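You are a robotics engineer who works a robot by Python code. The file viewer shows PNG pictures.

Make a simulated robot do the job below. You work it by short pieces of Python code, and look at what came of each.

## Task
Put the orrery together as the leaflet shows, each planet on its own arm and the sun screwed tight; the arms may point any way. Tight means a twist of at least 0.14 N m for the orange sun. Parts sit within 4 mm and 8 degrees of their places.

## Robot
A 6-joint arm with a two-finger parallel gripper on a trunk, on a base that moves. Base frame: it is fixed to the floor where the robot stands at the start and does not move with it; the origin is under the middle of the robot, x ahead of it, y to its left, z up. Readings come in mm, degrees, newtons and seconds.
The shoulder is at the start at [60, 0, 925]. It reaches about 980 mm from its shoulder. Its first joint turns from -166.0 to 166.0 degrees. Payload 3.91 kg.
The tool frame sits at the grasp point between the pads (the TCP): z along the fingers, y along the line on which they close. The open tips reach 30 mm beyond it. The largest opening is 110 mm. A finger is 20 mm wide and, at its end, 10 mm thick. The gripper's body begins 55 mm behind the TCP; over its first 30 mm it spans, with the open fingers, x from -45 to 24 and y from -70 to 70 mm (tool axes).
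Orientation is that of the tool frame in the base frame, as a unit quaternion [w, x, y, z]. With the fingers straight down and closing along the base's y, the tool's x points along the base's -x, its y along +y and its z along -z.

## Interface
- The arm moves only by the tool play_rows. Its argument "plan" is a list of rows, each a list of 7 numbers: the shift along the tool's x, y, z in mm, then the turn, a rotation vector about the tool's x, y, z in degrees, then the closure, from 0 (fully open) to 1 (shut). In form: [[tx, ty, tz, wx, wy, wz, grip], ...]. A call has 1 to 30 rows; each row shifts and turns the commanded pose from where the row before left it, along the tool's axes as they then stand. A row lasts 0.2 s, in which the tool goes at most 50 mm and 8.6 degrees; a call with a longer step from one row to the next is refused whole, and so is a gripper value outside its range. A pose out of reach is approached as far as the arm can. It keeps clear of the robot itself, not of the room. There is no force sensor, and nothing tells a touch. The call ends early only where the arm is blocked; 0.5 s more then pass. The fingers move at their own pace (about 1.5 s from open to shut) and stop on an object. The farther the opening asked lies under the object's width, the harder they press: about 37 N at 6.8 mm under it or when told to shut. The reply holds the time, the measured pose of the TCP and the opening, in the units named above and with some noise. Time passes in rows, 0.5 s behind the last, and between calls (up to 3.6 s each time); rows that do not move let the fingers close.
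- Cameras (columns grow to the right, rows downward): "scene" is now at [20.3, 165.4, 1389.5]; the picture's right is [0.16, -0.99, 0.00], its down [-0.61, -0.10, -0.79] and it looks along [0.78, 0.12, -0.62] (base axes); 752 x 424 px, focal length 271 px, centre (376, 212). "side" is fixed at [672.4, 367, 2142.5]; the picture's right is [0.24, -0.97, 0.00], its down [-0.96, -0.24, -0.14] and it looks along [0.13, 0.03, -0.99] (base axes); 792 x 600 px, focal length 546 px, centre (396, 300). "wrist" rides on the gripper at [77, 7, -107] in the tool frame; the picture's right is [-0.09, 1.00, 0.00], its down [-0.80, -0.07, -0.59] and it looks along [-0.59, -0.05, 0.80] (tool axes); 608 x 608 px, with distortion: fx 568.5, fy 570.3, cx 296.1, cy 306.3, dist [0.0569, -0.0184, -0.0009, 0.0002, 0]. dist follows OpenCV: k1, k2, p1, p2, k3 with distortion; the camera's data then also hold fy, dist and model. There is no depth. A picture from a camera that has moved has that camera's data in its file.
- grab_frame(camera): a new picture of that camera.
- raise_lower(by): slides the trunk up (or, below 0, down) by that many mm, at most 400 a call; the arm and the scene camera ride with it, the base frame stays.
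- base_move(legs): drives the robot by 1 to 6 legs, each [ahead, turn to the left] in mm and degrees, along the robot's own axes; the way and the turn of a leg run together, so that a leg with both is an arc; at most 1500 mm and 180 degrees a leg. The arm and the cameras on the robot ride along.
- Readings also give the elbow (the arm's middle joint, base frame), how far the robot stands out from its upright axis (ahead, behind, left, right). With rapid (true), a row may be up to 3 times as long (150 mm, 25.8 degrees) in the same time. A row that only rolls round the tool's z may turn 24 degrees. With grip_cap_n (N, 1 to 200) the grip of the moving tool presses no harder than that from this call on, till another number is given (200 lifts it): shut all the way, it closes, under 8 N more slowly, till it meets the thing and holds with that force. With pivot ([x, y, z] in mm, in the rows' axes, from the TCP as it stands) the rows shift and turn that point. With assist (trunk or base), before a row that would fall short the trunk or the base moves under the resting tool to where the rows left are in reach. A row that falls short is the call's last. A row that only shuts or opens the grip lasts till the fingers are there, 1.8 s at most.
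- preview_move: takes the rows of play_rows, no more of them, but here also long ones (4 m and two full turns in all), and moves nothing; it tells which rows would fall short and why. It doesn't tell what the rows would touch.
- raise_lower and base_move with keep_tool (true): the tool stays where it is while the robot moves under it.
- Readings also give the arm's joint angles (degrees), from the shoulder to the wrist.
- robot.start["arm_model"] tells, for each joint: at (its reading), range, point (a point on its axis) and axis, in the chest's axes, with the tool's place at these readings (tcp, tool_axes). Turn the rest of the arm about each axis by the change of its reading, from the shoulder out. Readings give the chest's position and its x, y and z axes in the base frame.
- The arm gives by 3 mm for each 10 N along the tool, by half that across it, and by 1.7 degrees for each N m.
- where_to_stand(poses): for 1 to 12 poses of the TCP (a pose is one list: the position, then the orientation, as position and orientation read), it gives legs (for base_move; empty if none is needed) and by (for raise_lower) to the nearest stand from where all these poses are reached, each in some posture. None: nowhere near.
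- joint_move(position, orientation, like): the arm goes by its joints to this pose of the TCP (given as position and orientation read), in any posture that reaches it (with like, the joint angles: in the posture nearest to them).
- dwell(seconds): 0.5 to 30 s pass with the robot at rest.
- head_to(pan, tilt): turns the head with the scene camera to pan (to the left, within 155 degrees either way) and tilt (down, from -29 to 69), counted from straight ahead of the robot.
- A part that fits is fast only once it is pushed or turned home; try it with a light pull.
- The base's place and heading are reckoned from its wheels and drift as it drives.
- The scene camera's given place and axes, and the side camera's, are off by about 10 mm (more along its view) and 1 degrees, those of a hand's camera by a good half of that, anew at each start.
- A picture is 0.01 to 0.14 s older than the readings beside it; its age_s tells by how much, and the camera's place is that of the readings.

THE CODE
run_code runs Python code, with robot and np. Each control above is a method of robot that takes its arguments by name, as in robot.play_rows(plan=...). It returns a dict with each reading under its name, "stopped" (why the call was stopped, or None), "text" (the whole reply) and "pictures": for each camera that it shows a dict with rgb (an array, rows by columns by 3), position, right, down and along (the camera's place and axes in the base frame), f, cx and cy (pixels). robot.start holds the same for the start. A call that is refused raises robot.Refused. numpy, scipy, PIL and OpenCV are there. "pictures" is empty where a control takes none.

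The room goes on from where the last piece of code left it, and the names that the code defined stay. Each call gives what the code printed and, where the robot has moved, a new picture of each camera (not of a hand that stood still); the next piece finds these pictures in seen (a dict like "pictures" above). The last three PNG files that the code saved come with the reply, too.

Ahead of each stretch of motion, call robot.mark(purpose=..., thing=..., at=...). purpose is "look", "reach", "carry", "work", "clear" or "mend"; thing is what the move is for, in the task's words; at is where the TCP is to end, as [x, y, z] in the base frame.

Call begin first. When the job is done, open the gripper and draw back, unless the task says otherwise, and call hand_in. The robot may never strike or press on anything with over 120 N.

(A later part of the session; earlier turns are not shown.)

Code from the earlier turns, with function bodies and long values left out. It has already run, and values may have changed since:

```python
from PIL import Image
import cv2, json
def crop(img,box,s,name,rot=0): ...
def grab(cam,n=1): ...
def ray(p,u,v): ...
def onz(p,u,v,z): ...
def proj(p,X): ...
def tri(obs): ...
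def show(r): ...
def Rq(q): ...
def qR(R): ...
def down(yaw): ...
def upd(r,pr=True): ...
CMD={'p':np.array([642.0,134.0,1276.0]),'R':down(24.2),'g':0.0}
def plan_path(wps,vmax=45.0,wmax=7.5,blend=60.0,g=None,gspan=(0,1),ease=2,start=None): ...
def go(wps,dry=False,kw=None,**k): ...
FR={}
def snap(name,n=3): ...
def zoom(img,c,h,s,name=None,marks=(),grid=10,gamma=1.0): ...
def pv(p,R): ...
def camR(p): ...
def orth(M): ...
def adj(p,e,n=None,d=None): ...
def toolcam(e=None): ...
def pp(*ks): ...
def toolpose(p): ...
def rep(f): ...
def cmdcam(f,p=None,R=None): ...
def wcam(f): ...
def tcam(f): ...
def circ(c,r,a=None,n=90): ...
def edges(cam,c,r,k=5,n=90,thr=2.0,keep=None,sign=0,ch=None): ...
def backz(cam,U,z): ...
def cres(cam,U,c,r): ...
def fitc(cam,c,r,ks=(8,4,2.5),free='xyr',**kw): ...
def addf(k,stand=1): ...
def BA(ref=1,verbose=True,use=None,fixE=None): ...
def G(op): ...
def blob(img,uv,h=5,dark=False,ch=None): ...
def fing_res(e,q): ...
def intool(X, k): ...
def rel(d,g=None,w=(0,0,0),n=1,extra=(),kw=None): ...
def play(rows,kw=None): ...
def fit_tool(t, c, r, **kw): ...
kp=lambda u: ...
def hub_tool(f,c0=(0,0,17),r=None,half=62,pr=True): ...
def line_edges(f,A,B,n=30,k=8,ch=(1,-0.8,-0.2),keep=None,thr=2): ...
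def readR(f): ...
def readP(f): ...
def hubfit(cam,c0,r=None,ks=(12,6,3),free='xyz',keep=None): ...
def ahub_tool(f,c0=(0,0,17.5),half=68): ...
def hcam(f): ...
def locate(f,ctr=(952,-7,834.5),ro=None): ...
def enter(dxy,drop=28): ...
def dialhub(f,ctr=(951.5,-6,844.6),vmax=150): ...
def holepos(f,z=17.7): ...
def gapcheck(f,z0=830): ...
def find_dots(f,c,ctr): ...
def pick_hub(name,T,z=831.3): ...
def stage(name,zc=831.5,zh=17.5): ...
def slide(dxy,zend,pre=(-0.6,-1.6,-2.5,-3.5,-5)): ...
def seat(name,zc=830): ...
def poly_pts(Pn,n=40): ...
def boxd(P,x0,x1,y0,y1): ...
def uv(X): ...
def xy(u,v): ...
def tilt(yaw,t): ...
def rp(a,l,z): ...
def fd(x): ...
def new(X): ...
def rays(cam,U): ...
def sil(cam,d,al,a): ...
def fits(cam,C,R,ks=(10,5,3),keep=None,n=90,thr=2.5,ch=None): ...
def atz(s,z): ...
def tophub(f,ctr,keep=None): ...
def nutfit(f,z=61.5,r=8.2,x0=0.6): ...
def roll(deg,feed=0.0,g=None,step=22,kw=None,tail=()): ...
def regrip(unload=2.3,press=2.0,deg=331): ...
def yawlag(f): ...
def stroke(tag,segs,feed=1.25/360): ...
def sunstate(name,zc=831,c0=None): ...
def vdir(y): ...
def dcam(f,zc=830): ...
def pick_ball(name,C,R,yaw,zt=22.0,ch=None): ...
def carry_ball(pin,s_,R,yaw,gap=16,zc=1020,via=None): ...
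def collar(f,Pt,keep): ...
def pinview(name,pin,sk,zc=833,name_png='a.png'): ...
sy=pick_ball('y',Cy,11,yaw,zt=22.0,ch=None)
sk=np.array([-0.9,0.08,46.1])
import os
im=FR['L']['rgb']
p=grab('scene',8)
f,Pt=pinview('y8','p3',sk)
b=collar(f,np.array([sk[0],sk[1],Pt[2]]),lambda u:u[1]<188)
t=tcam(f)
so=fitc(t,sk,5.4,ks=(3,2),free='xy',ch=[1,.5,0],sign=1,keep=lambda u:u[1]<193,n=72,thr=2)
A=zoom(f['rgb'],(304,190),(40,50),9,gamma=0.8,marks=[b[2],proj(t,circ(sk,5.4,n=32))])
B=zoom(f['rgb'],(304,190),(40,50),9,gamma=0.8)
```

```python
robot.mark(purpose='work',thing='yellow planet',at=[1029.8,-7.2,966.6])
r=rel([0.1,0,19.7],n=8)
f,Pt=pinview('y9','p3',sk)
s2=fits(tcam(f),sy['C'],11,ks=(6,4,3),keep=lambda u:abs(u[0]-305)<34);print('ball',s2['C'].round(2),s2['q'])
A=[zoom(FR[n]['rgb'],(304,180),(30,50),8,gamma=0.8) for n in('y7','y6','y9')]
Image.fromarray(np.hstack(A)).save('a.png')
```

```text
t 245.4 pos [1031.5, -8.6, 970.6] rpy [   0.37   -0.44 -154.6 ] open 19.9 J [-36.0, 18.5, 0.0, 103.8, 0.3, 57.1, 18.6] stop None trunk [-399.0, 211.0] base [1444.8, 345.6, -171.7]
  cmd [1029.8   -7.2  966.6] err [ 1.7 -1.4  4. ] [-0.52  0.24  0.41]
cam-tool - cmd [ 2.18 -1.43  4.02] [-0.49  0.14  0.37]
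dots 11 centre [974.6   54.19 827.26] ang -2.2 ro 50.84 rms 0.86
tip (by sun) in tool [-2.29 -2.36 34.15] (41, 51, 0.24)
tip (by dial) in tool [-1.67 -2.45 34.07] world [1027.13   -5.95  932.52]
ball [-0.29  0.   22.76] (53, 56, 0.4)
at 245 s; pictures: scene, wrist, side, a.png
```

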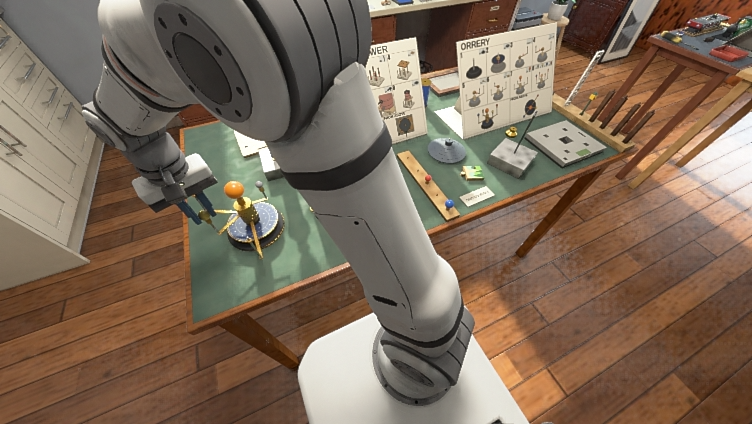

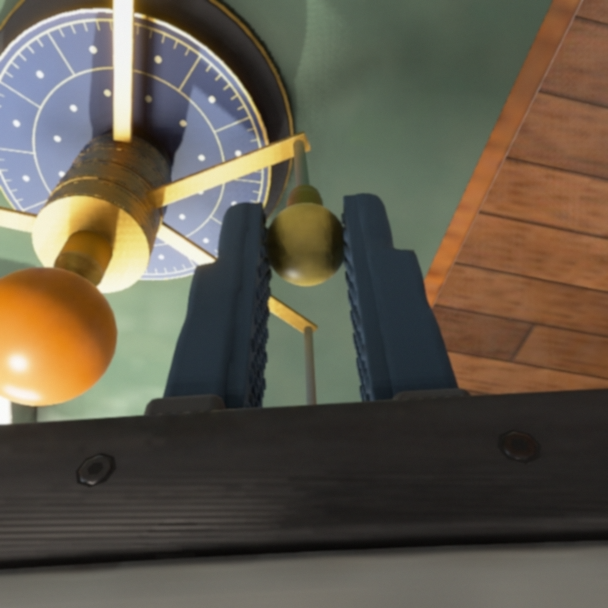

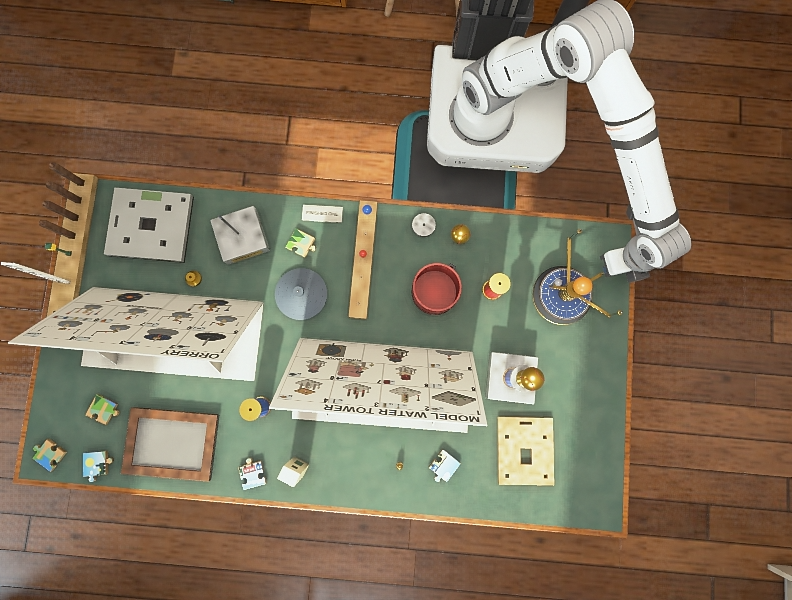

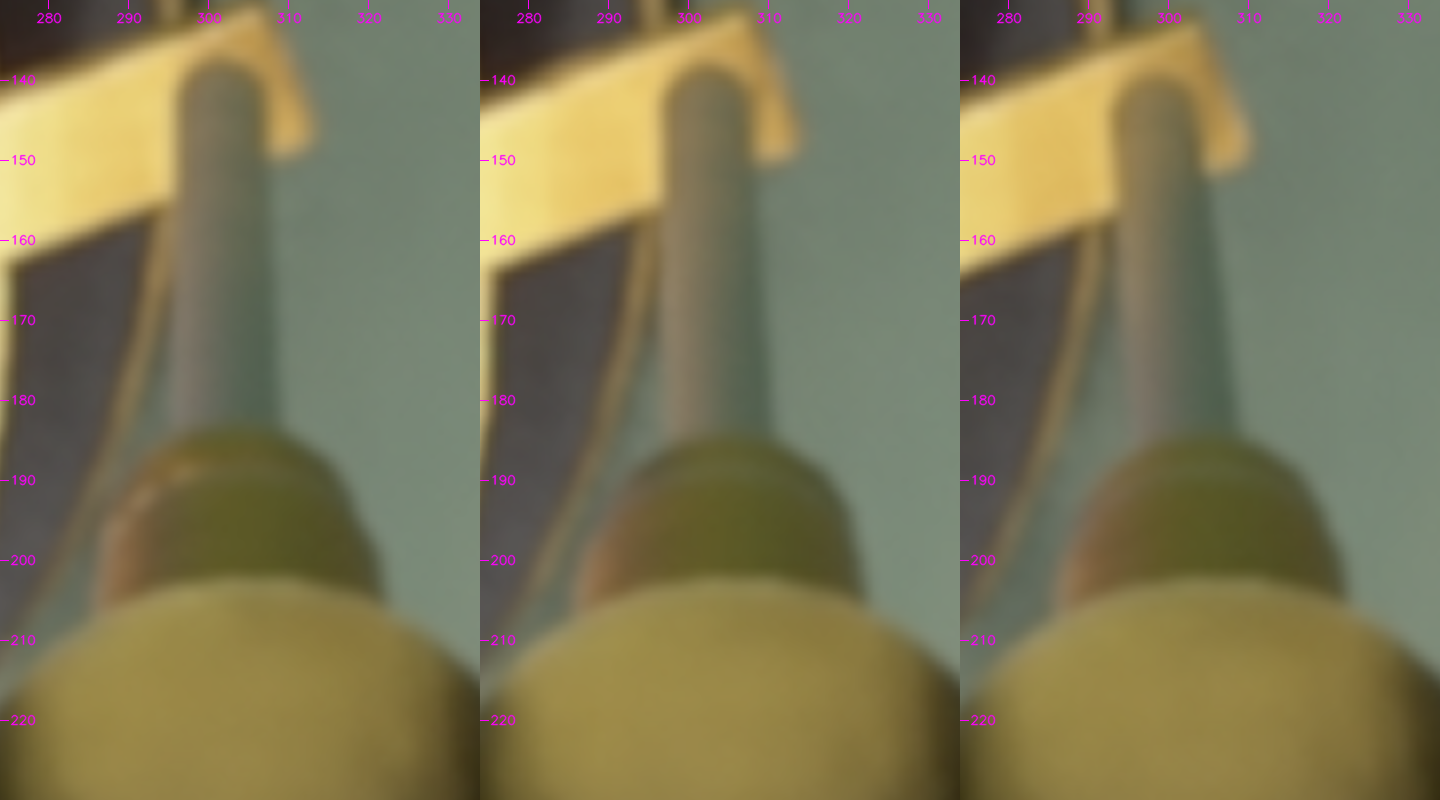

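```python
robot.mark(purpose='work',thing='yellow planet',at=[1029.8,-7.2,975.2])
r=rel([0,0,-8.6],n=3)
f,Pt=pinview('y10','p3',sk)
A=[zoom(FR[n]['rgb'],(304,180),(30,50),8,gamma=0.8) for n in('y7','y9','y10')]
Image.fromarray(np.hstack(A)).save('a.png')
```

```text
t 246.4 pos [1030.6, -7.9, 974.4] rpy [-5.0000e-02 -2.2000e-01 -1.5471e+02] open 19.9 J [-36.0, 18.4, 0.0, 103.2, 0.0, 58.2, 18.8] stop None trunk [-399.0, 211.0] base [1444.7, 345.6, -171.7]
  cmd [1029.8   -7.2  975.2] err [ 0.8 -0.7 -0.8] [-0.05  0.22  0.29]
cam-tool - cmd [ 0.44 -1.12  0.65] [-0.08  0.08  0.25]
dots 10 centre [976.36  53.33 832.24] ang -2.3 ro 50.84 rms 0.66
tip (by sun) in tool [-0.94 -0.45 37.63] (56, 65, 0.22)
tip (by dial) in tool [-0.57 -0.69 37.69] world [1028.89   -6.81  937.5 ]
at 246 s; pictures: scene, wrist, side, a.png
```

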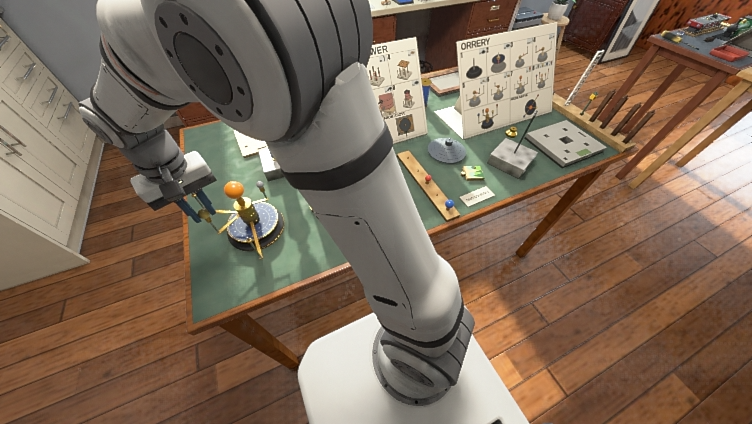

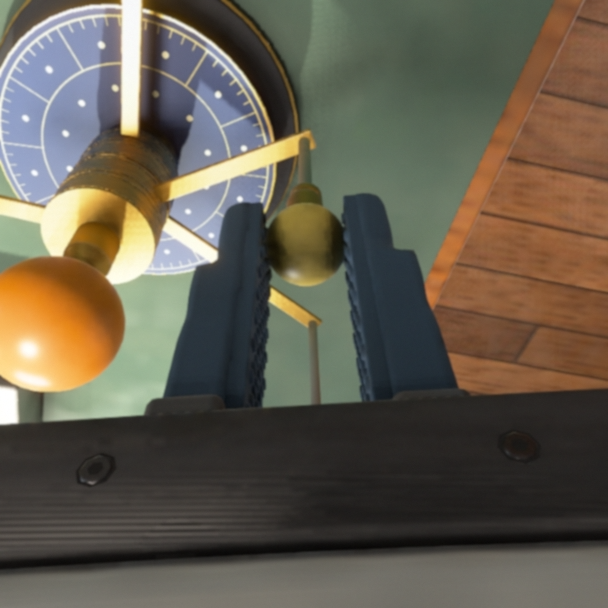

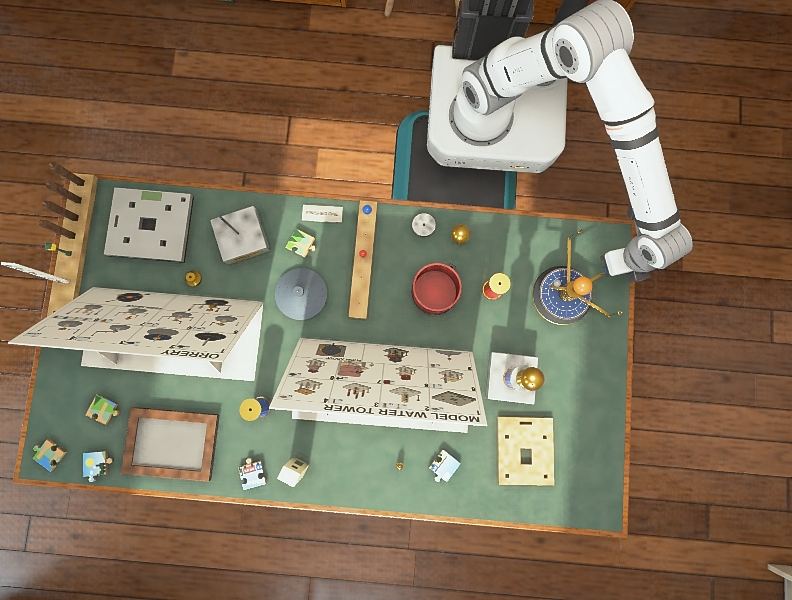

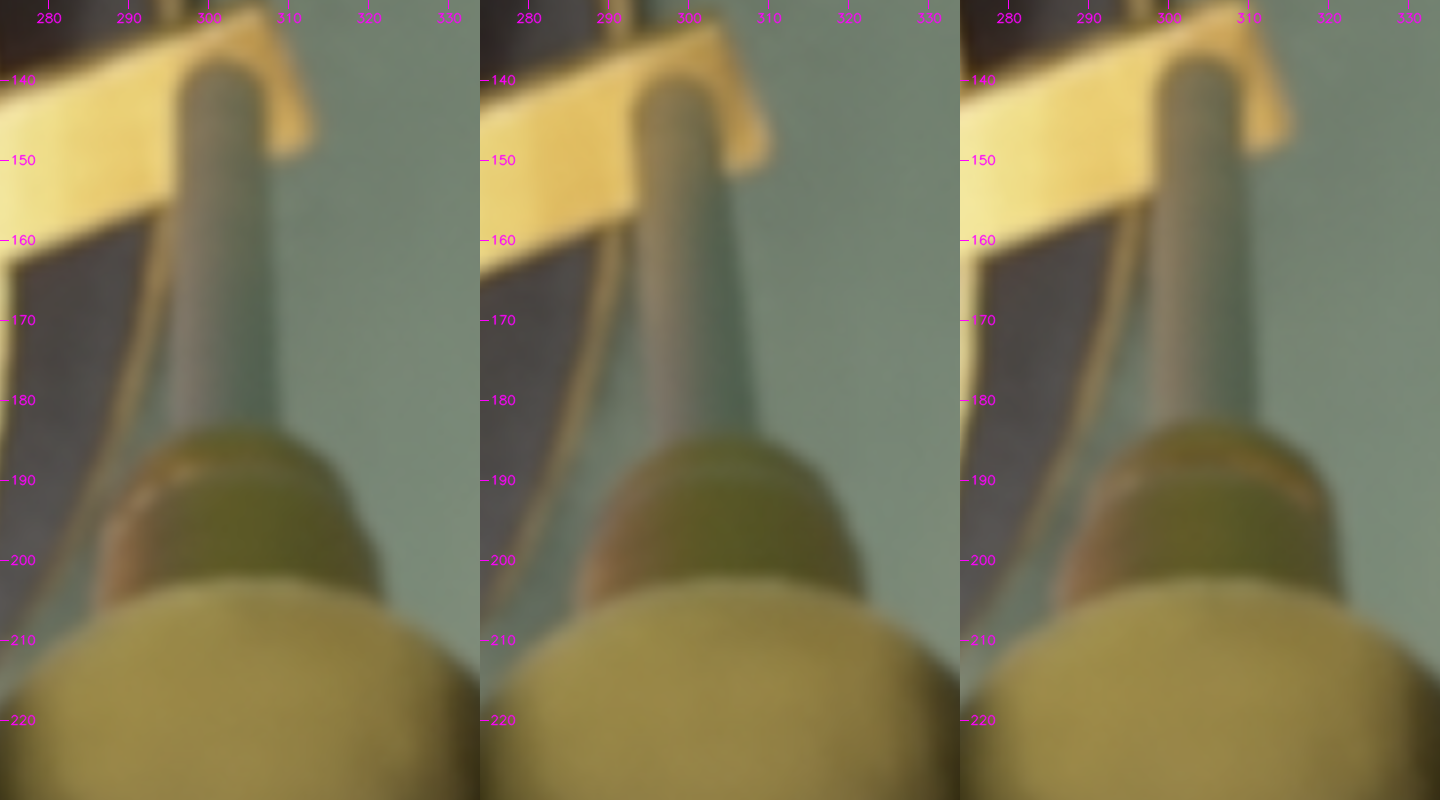

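```python
robot.mark(purpose='carry',thing='yellow planet',at=[1029.8,-7.2,972.2])
r=play([[0,0,1.5,0,0,0,1.0],[0,0,1.5,0,0,0,1.0],[0,0,0,0,0,0,1.0]])
robot.mark(purpose='clear',thing='yellow planet',at=[1029.8,-7.2,1012])
r=play([[0,0,0,0,0,0,G(44)]])
f=snap('y11',4)
zoom(f['rgb'],(304,210),(60,80),6,'b.png',gamma=0.8)
yaw=140
Cb=np.array([1079,564,837.7])
pre=Cb+[0,0,64]-30*vdir(yaw)
robot.mark(purpose='reach',thing='blue planet',at=[float(x) for x in (Cb+[0,0,22]).round(1)])
p=CMD['p'].copy()
wp=[([p[0],p[1],1022],None),([pre[0]-8,pre[1]-120,985],down(yaw)),(pre,down(yaw))]
rows,poses=go(wp,blend=[28,80],vmax=42,wmax=7.5,dry=True)
```

```text
t 247.2 pos [1031.4, -6.4, 973.1] rpy [-5.0000e-02 -2.2000e-01 -1.5471e+02] open 19.9 J [-36.1, 18.5, 0.0, 103.6, 0.0, 57.6, 18.8] stop None trunk [-399.0, 211.0] base [1444.7, 345.6, -171.7]
  cmd [1029.8   -7.2  972.2] err [1.6 0.8 0.9] [-0.05  0.22  0.29]
t 248.0 pos [1031.1, -6.7, 970.9] rpy [-5.0000e-02 -2.2000e-01 -1.5471e+02] open 43.6 J [-36.1, 18.5, 0.0, 103.7, -0.1, 57.6, 18.8] stop None trunk [-399.0, 211.0] base [1444.7, 345.6, -171.7]
  cmd [1029.8   -7.2  972.2] err [ 1.3  0.5 -1.3] [-0.05  0.22  0.29]
18 rows; every row is in reach
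at 248 s; pictures: scene, wrist, side, b.png
```

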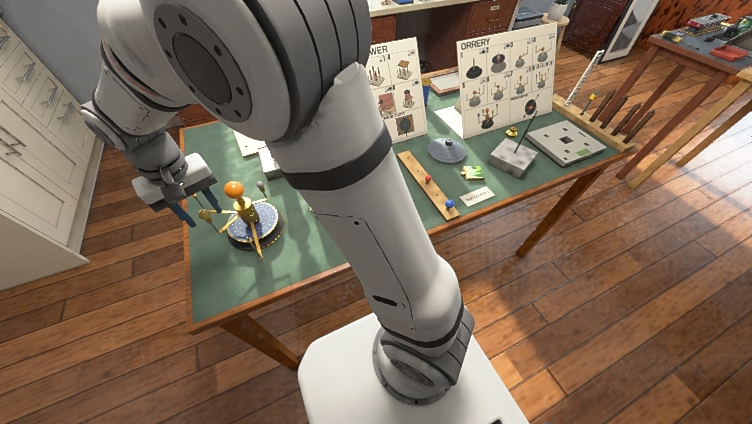

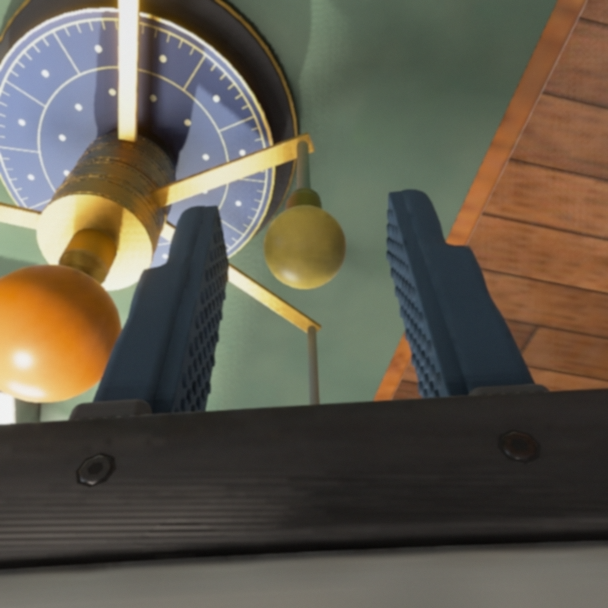

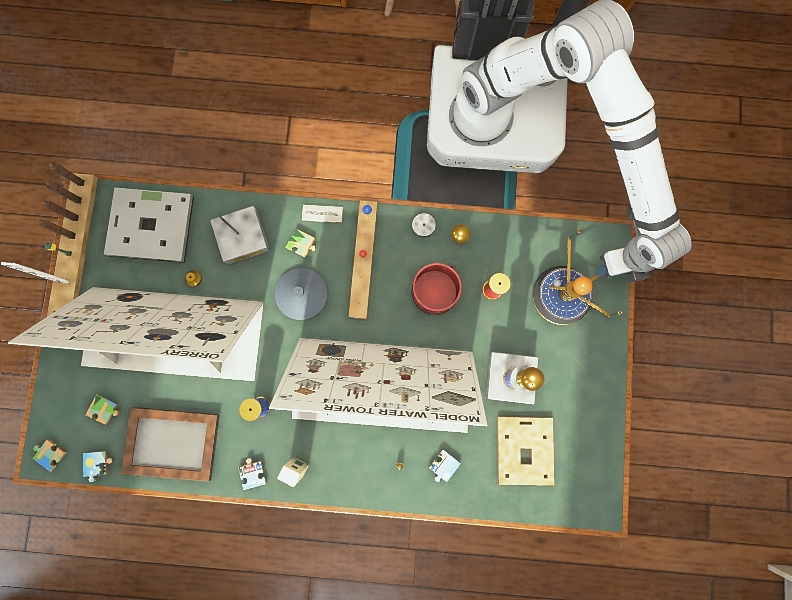

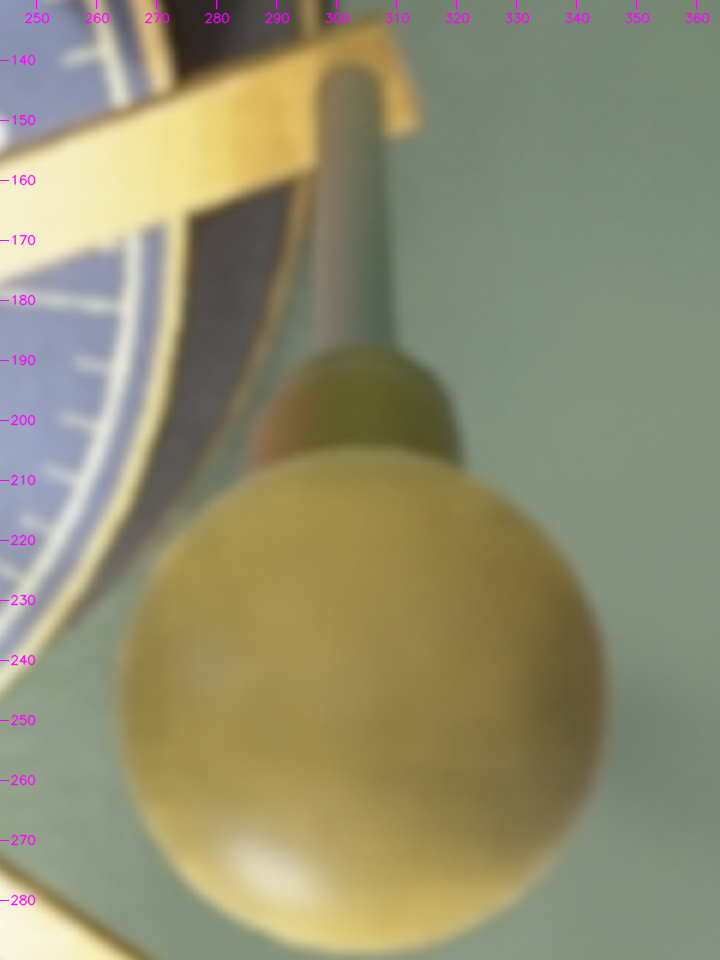

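```python
r=go(wp,blend=[28,80],vmax=42,wmax=7.5)
f=snap('b0',4);rep(f)
s=fits(hcam(f),Cb,12,ks=(20,10,5,3),ch=[-1,-.3,1.3]);print(s['C'].round(2),s['q'])
s_=fits(hcam(f),s['C'],12,ks=(5,3));print(s_['C'].round(2),s_['q'])
zoom(f['rgb'],proj(hcam(f),Cb)[0],(80,80),5,'a.png',marks=[s['U']])
```

```text
t 252.1 pos [1100.7, 544.0, 900.7] rpy [2.2000e-01 8.0000e-02 1.4027e+02] open 43.6 J [43.7, 7.3, 0.0, 133.1, 0.5, 39.7, 3.7] stop None trunk [-399.0, 211.0] base [1444.8, 345.6, -171.7]
  rows 18 cmd [1102.   544.7  901.7] err [-1.3 -0.7 -1. ] [-0.22  0.08  0.27]
cam-tool - cmd [-1.17 -2.14  0.29] [-0.31  0.08  0.36]
[1077.15  568.45  833.61] (90, 90, 0.29)
[1077.34  568.35  833.95] (83, 90, 0.35)
at 252 s; pictures: scene, wrist, side, a.png
```

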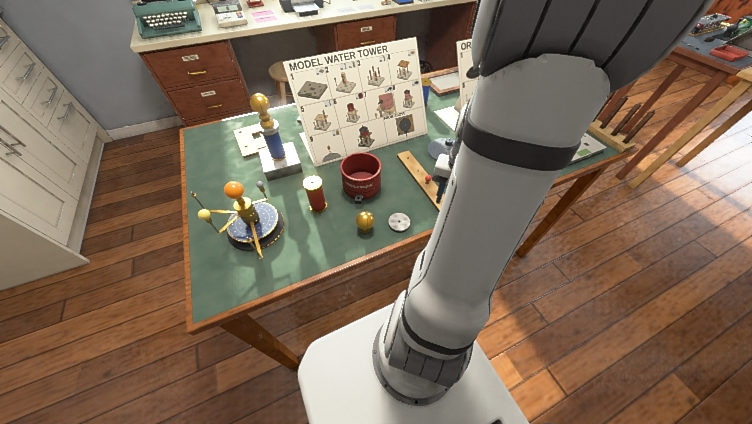

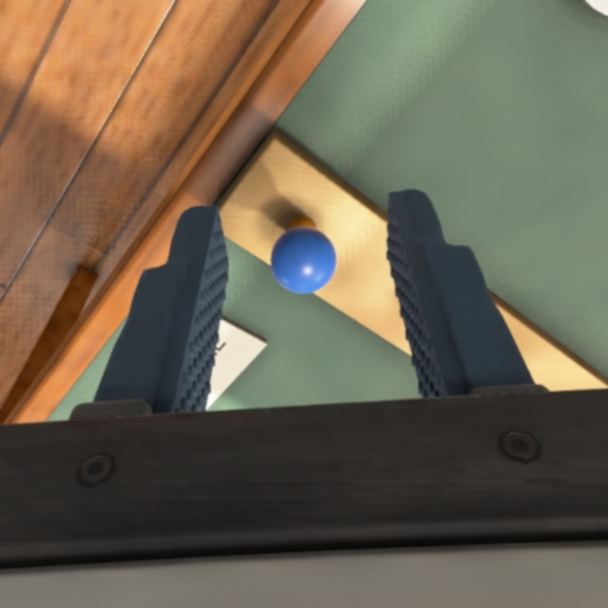

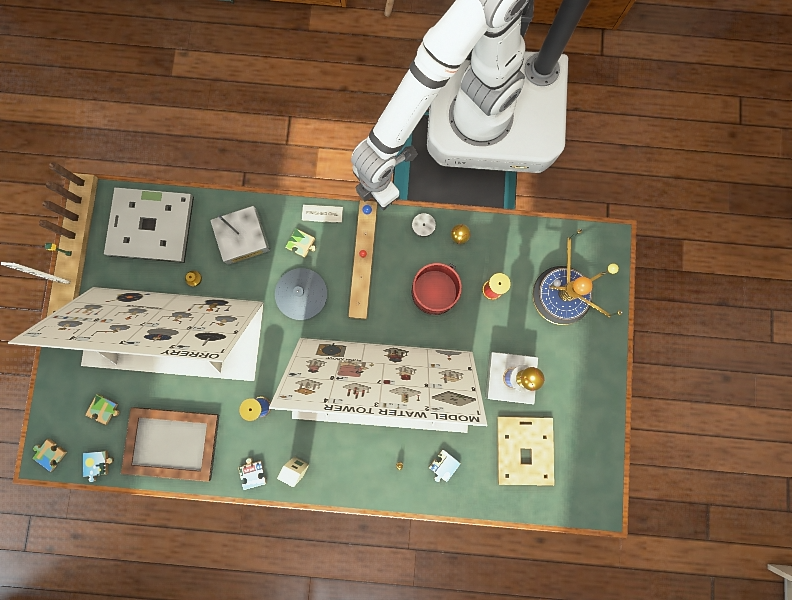

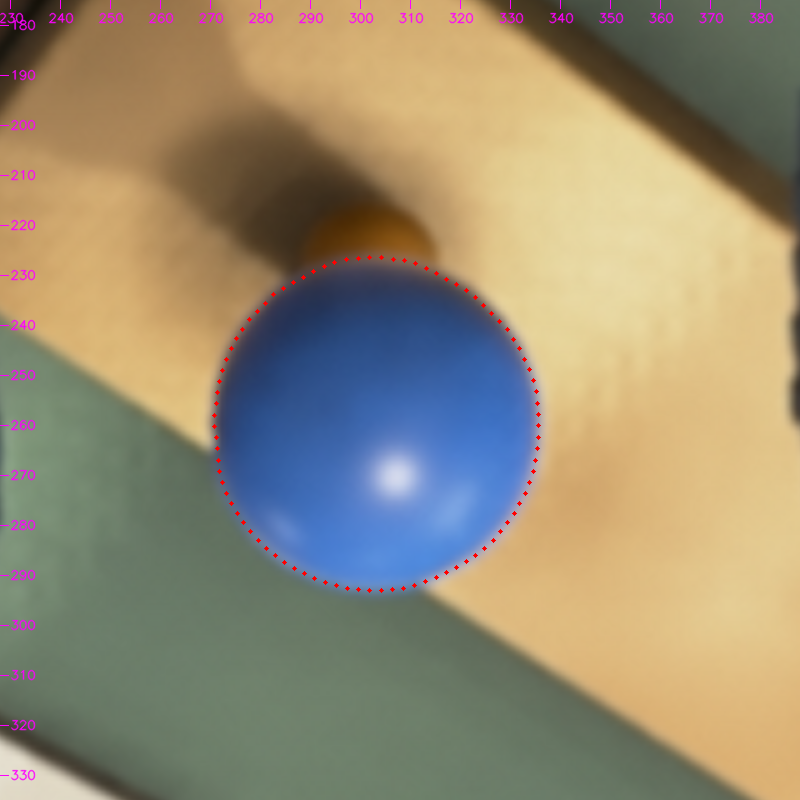

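```python
Cb=s['o']+s['d']*(835.3-s['o'][2])/s['d'][2];print(Cb.round(2))
robot.mark(purpose='reach',thing='blue planet',at=[float(x) for x in (Cb+[0,0,22]).round(1)])
sb=pick_ball('b',Cb,12,yaw,zt=22.0,ch=[-1,-.3,1.3])
```

```text
[1077.95  567.71  835.3 ]
t 253.6 pos [1077.4, 567.6, 857.5] rpy [2.2000e-01 8.0000e-02 1.4027e+02] open 43.6 J [44.7, 16.4, 0.0, 129.7, 0.4, 34.0, 2.6] stop None trunk [-399.0, 211.0] base [1444.8, 345.6, -171.7]
  rows 5 cmd [1077.9  567.7  857.3] err [-0.5 -0.1  0.2] [-0.22  0.08  0.27]
ball in tool [ 0.56  2.59 23.84] (89, 90, 0.31)
t 254.4 pos [1076.4, 566.5, 857.0] rpy [2.2000e-01 8.0000e-02 1.4038e+02] open 22.2 J [44.4, 16.3, 0.0, 129.8, 0.4, 33.9, 3.0] stop None trunk [-399.0, 211.0] base [1444.7, 345.6, -171.7]
  cmd [1076.7  565.4  857.3] err [-0.3  1.1 -0.3] [-0.22  0.08  0.38]
held [-0.14 -0.06 23.05] (60, 60, 0.36)
at 254 s; pictures: scene, wrist, side, a.png
```

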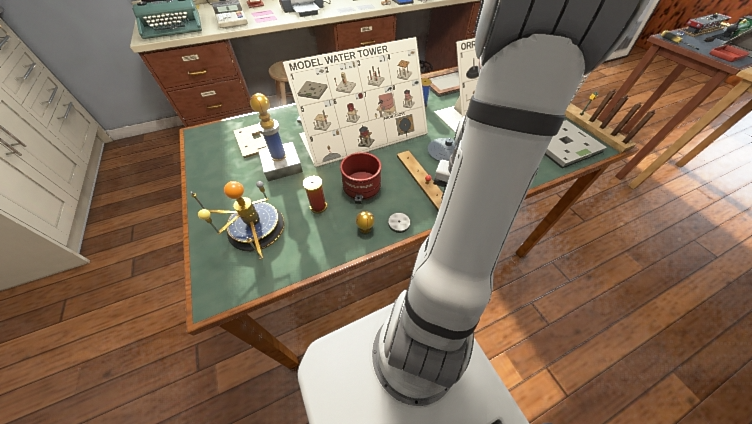

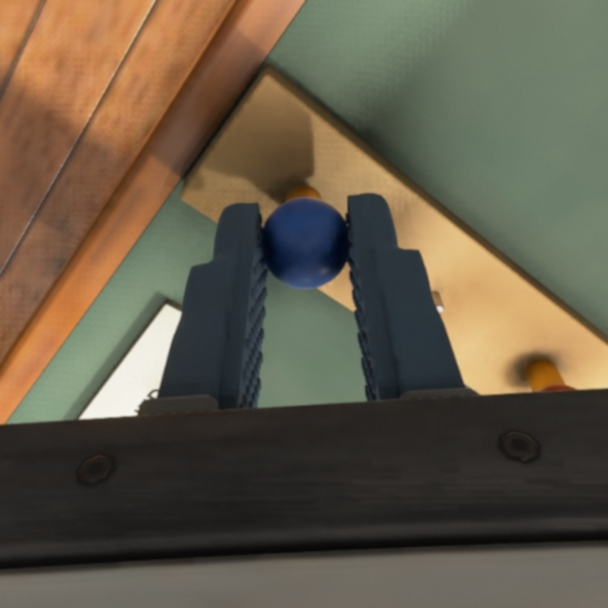

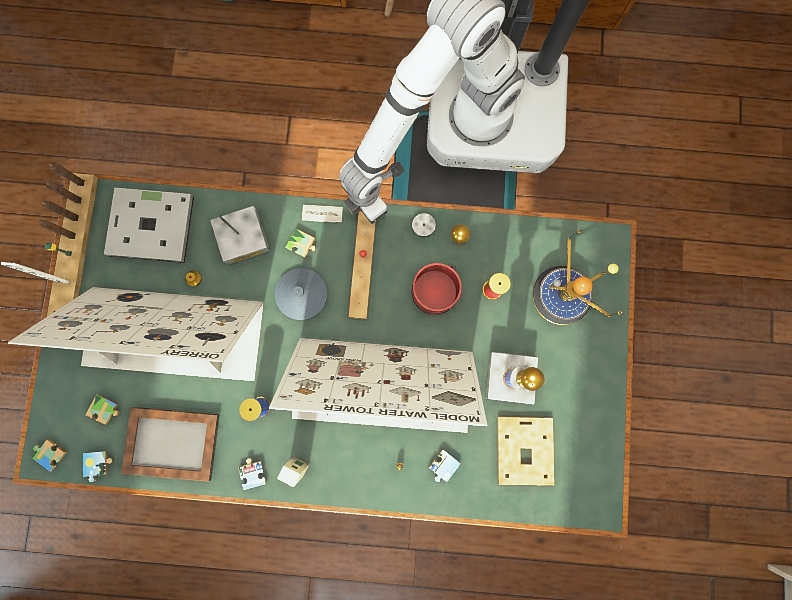

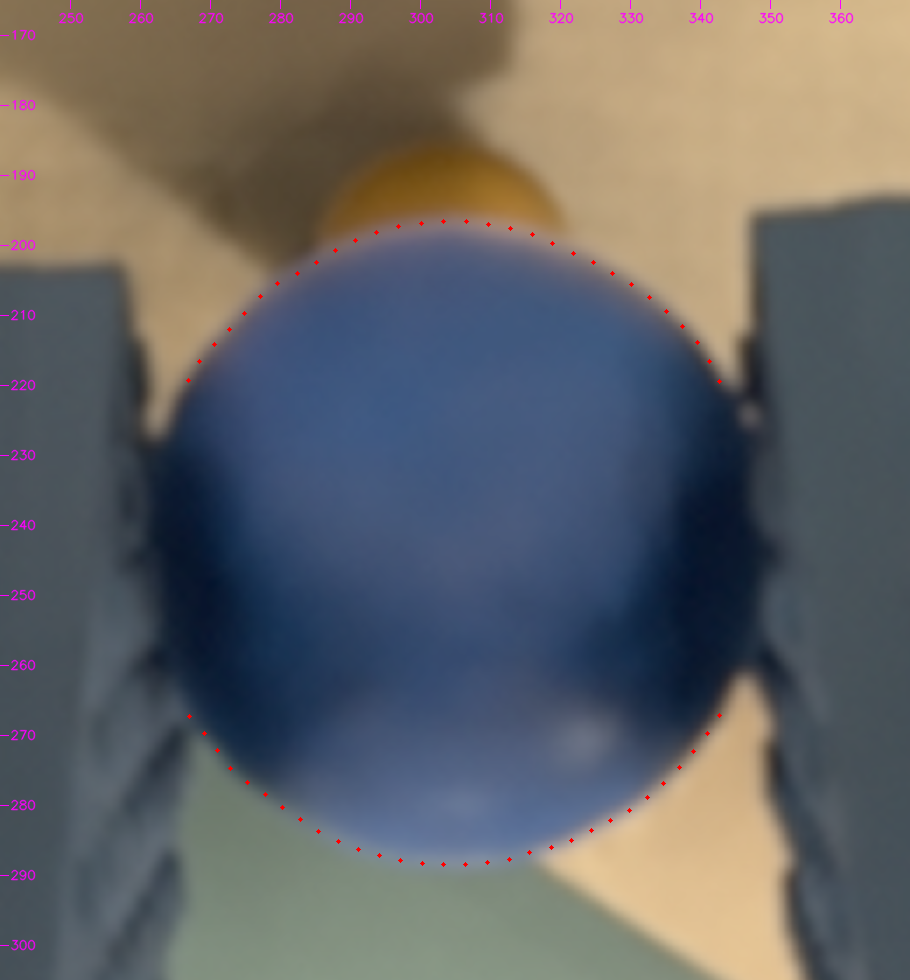

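```python
robot.mark(purpose='carry',thing='blue planet',at=[940.6,-47.2,973])
r=carry_ball('p2',sb,12,yaw,gap=13,zc=1038)
sk=np.array([sb['C'][0],0,sb['C'][2]+23.3])
f,Pt=pinview('b3','p2',sk)
t=tcam(f)
s2=fits(t,sb['C'],12,ks=(6,4,3),keep=lambda u:abs(u[0]-305)<37);print('ball',s2['C'].round(2),s2['q'])
```

```text
t 259.2 pos [941.3, -46.3, 997.7] rpy [2.2000e-01 8.0000e-02 1.4038e+02] open 22.1 J [-32.8, 29.7, 0.0, 81.8, 0.1, 68.4, 80.4] stop None trunk [-399.0, 211.0] base [1444.8, 345.6, -171.7]
  rows 22 cmd [940.7 -47.3 996.4] err [0.6 1.  1.3] [-0.22  0.08  0.38]
cam-tool - cmd [-0.02 -2.22  2.79] [-0.24  0.03  0.48]
dots 10 centre [976.83  53.95 829.48] ang -2.3 ro 50.84 rms 0.09
tip (by sun) in tool [-1.14 -1.52 61.41] (47, 53, 0.45)
tip (by dial) in tool [-1.13 -1.64 61.66] world [940.83 -45.55 934.74]
ball [ 1.100e-01 -2.000e-02  2.268e+01] (53, 55, 0.33)
at 259 s; pictures: scene, wrist, side, a.png
```

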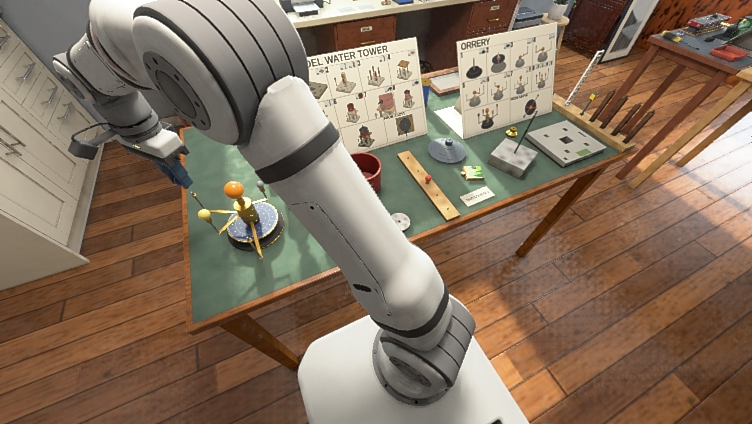

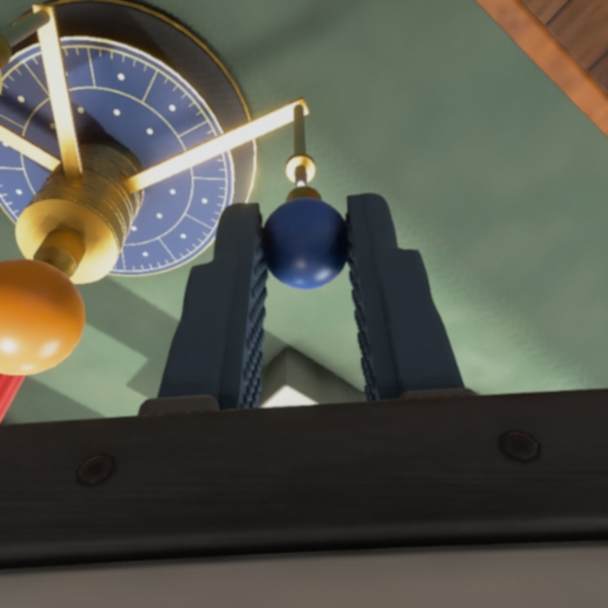

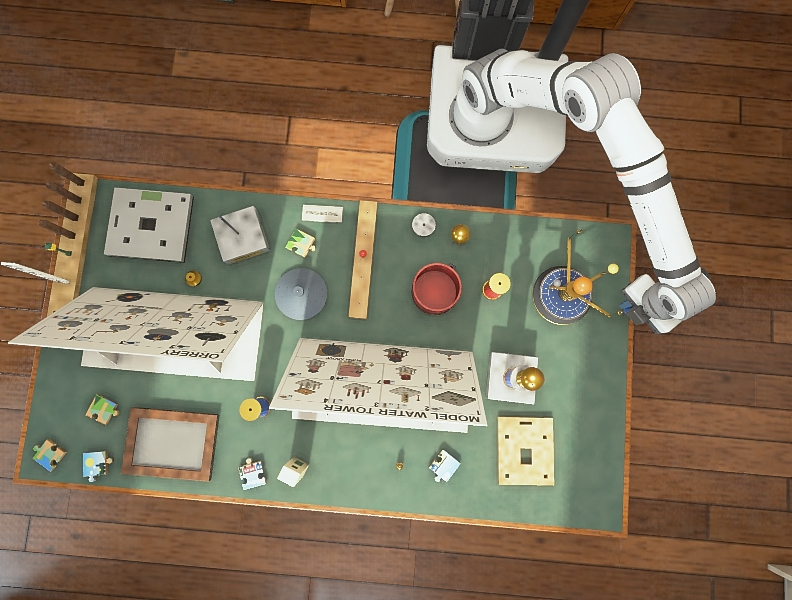

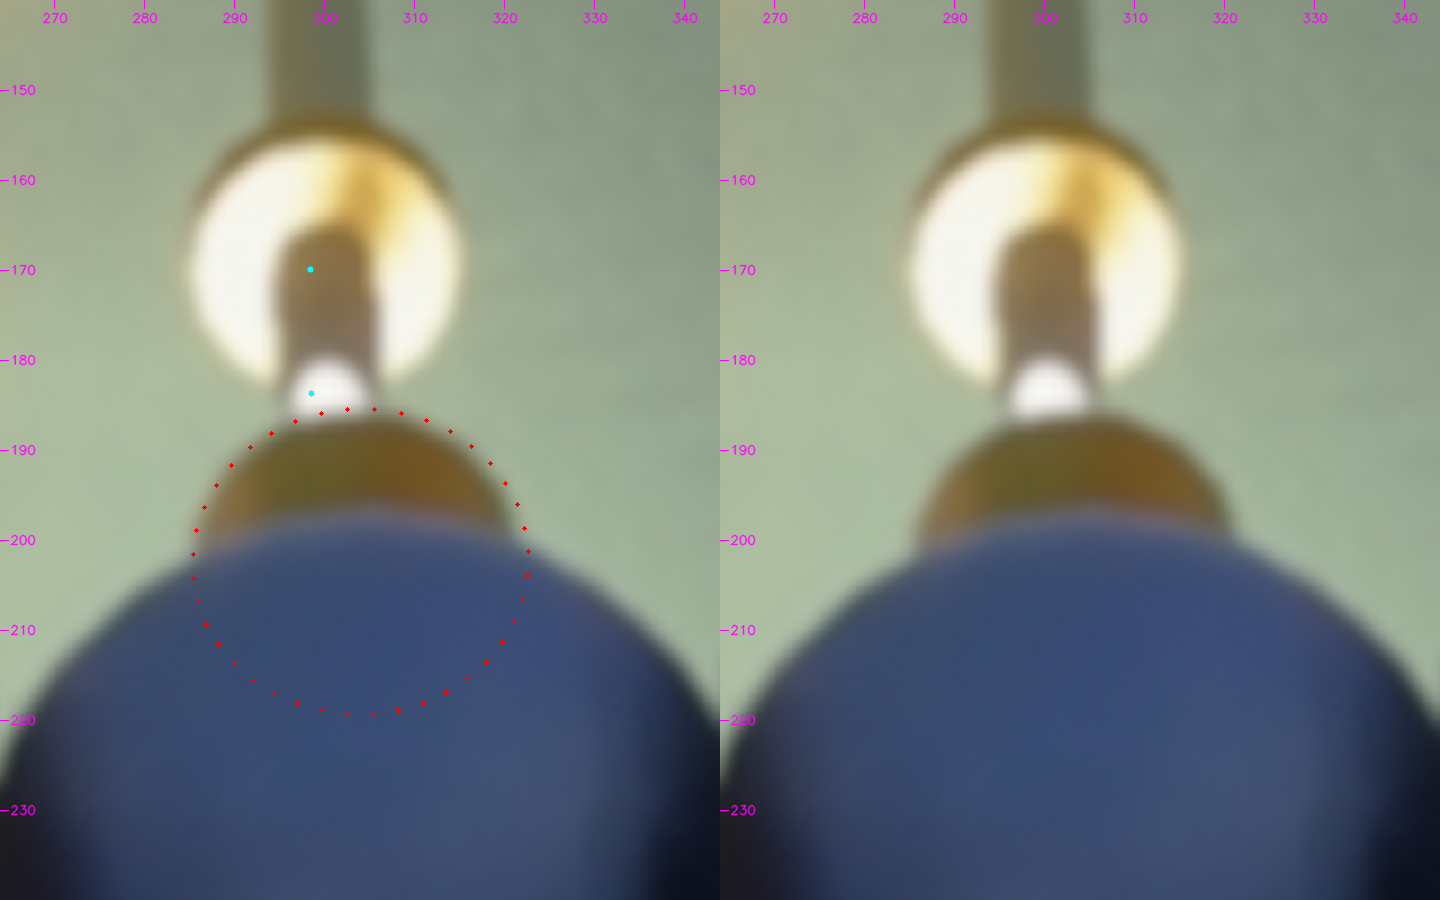

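```python
b=collar(f,Pt+[0,0.5,0],lambda u:not(abs(u[0]-300.3)<7 and u[1]>172))
sk[2]=46.2
so=fitc(t,sk,5.4,ks=(3,2),free='xy',ch=[-.3,1,1],sign=1,keep=lambda u:u[1]<198,n=72,thr=2);print('socket',so[0].round(2),so[3])
sk=so[0].copy()
d=np.array([b[0][0]-sk[0],b[0][1]-sk[1],Pt[2]-sk[2]-3.0]);print(d)
assert np.abs(d[:2]).max()<2.5
r=rel(d,n=2)
f,Pt=pinview('b4','p2',sk)
b=collar(f,np.array([sk[0],sk[1],Pt[2]]),lambda u:u[1]<186)
t=tcam(f)
A=zoom(f['rgb'],(304,190),(40,50),9,gamma=0.8,marks=[b[2],proj(t,circ(sk,5.4,n=32))]);B=zoom(f['rgb'],(304,190),(40,50),9,gamma=0.8)
Image.fromarray(np.hstack([A,B])).save('a.png')
```

```text
collar in tool [-1.25 -1.07 72.21] (61, 61, 0.11)
socket [-1.00e-02 -1.50e-01  4.62e+01] (29, 29, 0.08)
[-1.2372942  -0.92011211 12.4629144 ]
t 260.0 pos [941.8, -44.1, 984.0] rpy [2.2000e-01 8.0000e-02 1.4038e+02] open 22.1 J [-32.7, 30.0, 0.0, 83.4, 0.1, 66.4, 80.3] stop None trunk [-399.0, 211.0] base [1444.7, 345.6, -171.7]
  cmd [940.4 -45.8 983.9] err [1.4 1.7 0.1] [-0.22  0.08  0.38]
cam-tool - cmd [ 2.17 -0.47  0.46] [-0.13  0.04  0.33]
dots 10 centre [976.19  53.57 831.33] ang -2.4 ro 50.84 rms 0.06
tip (by sun) in tool [ 1.68  1.27 44.94] (32, 41, 0.37)
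tip (by dial) in tool [-0.09  0.07 47.36] world [940.19 -45.93 936.59]
collar in tool [-0.31  0.74 57.9 ] (37, 37, 0.3)
at 260 s; pictures: scene, wrist, side, a.png
```

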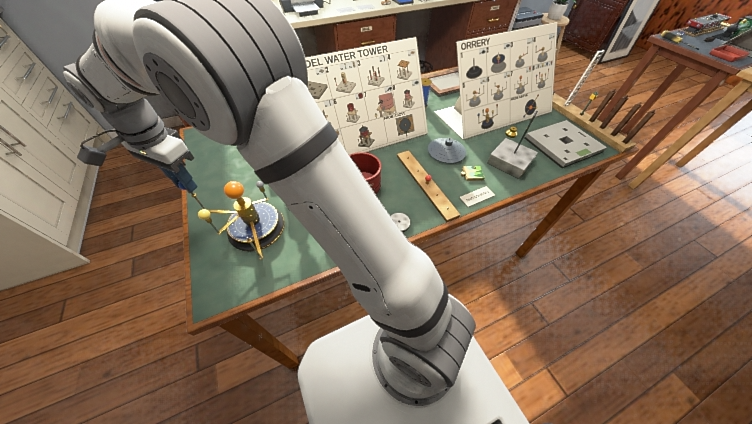

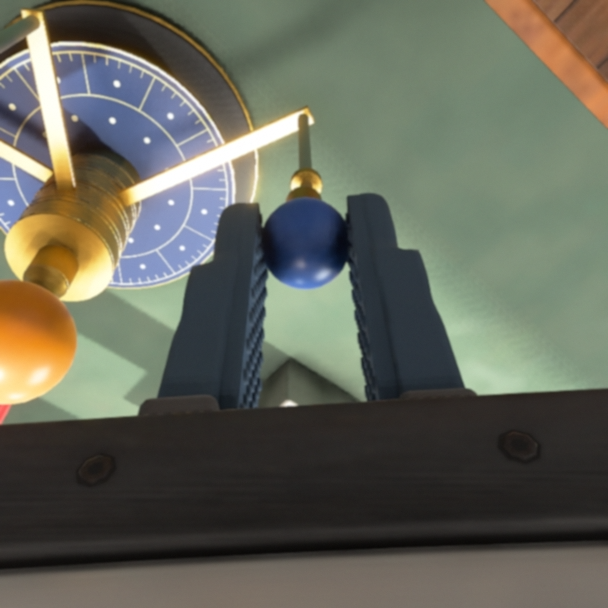

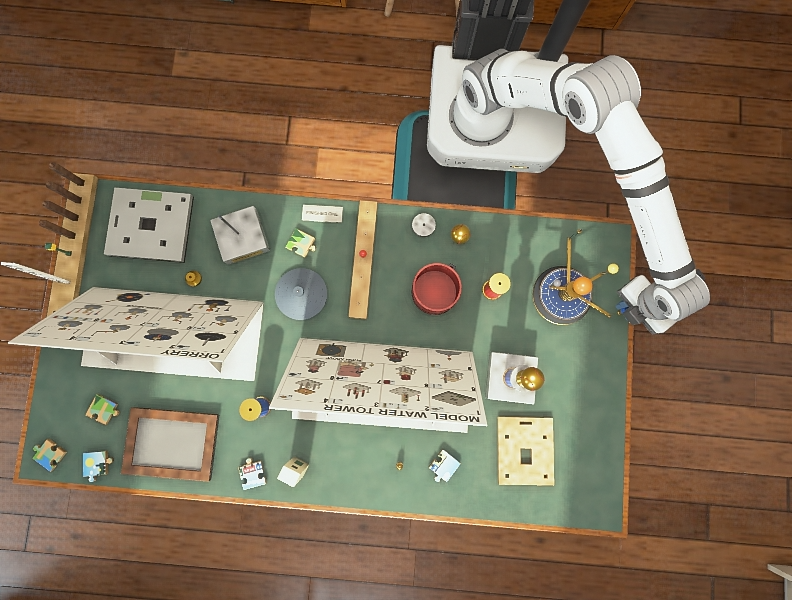

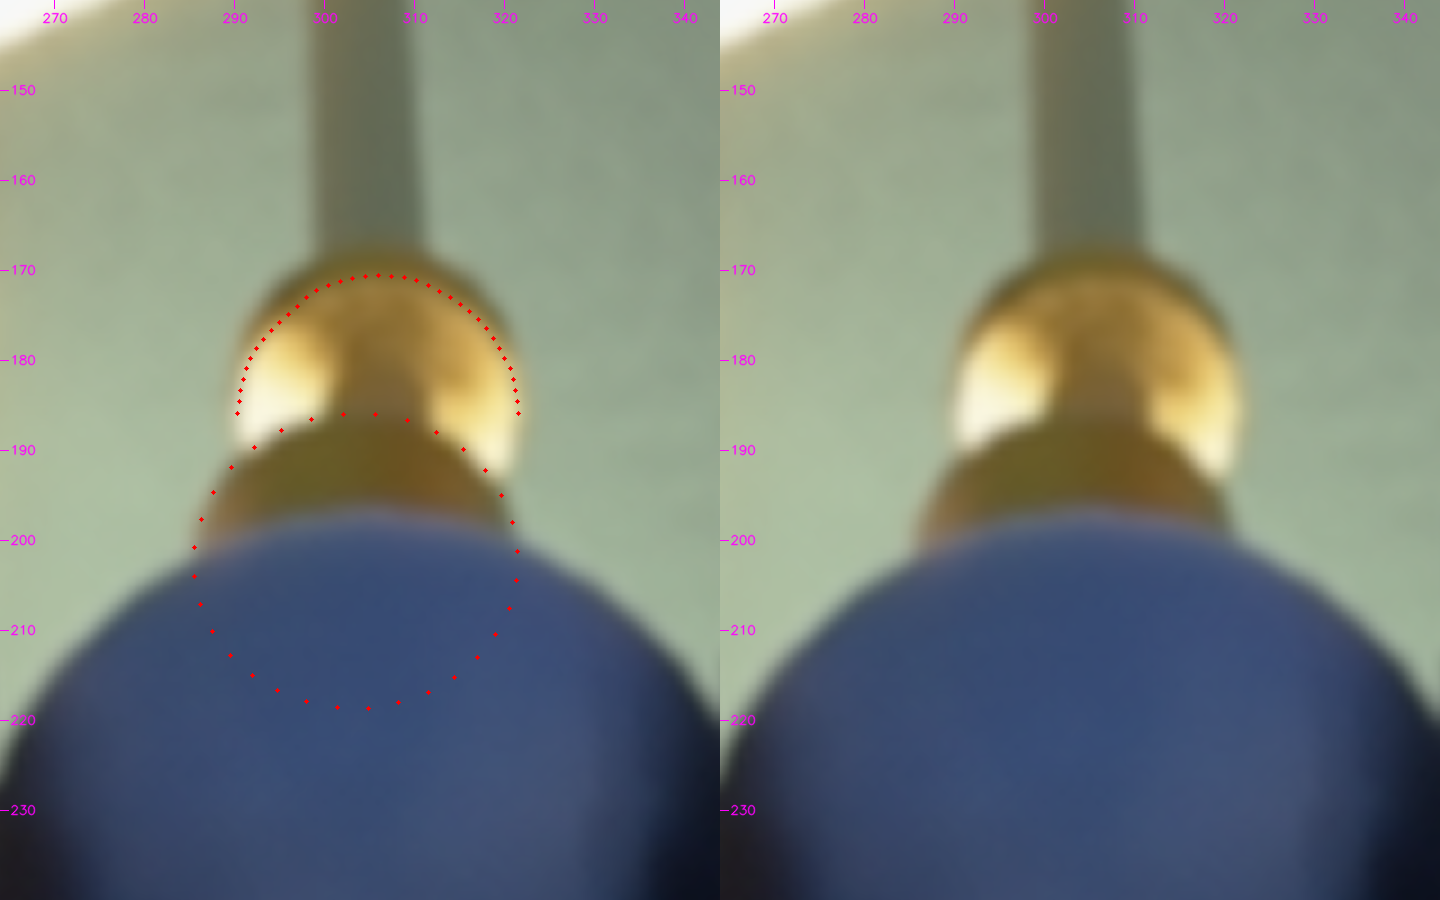

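```python
r=play([[-0.25,0.8,0.2,0,0,0,1],[0,0,0.8,0,0,0,1],[0,0,1.6,0,0,0,1],[0,0,2.0,0,0,0,1],[0,0,2.0,0,0,0,1]])
f,Pt=pinview('b5','p2',sk)
```

```text
t 261.2 pos [941.1, -45.8, 976.8] rpy [7.0000e-02 1.5000e-01 1.4048e+02] open 22.1 J [-32.6, 30.6, 0.0, 83.6, 0.1, 65.6, 80.3] stop None trunk [-399.0, 211.0] base [1444.7, 345.6, -171.7]
  cmd [939.6 -46.2 977.3] err [ 1.5  0.4 -0.5] [-0.15 -0.07  0.48]
cam-tool - cmd [ 0.82 -0.68 -0.99] [-0.13 -0.01  0.28]
dots 9 centre [976.7   53.9  832.74] ang -2.3 ro 50.84 rms 0.07
tip (by sun) in tool [ 4.75  1.94 33.6 ] (27, 31, 0.38)
tip (by dial) in tool [ 0.32 -1.22 39.35] world [940.7  -45.6  937.99]
at 261 s; pictures: scene, wrist, side, a.png
```

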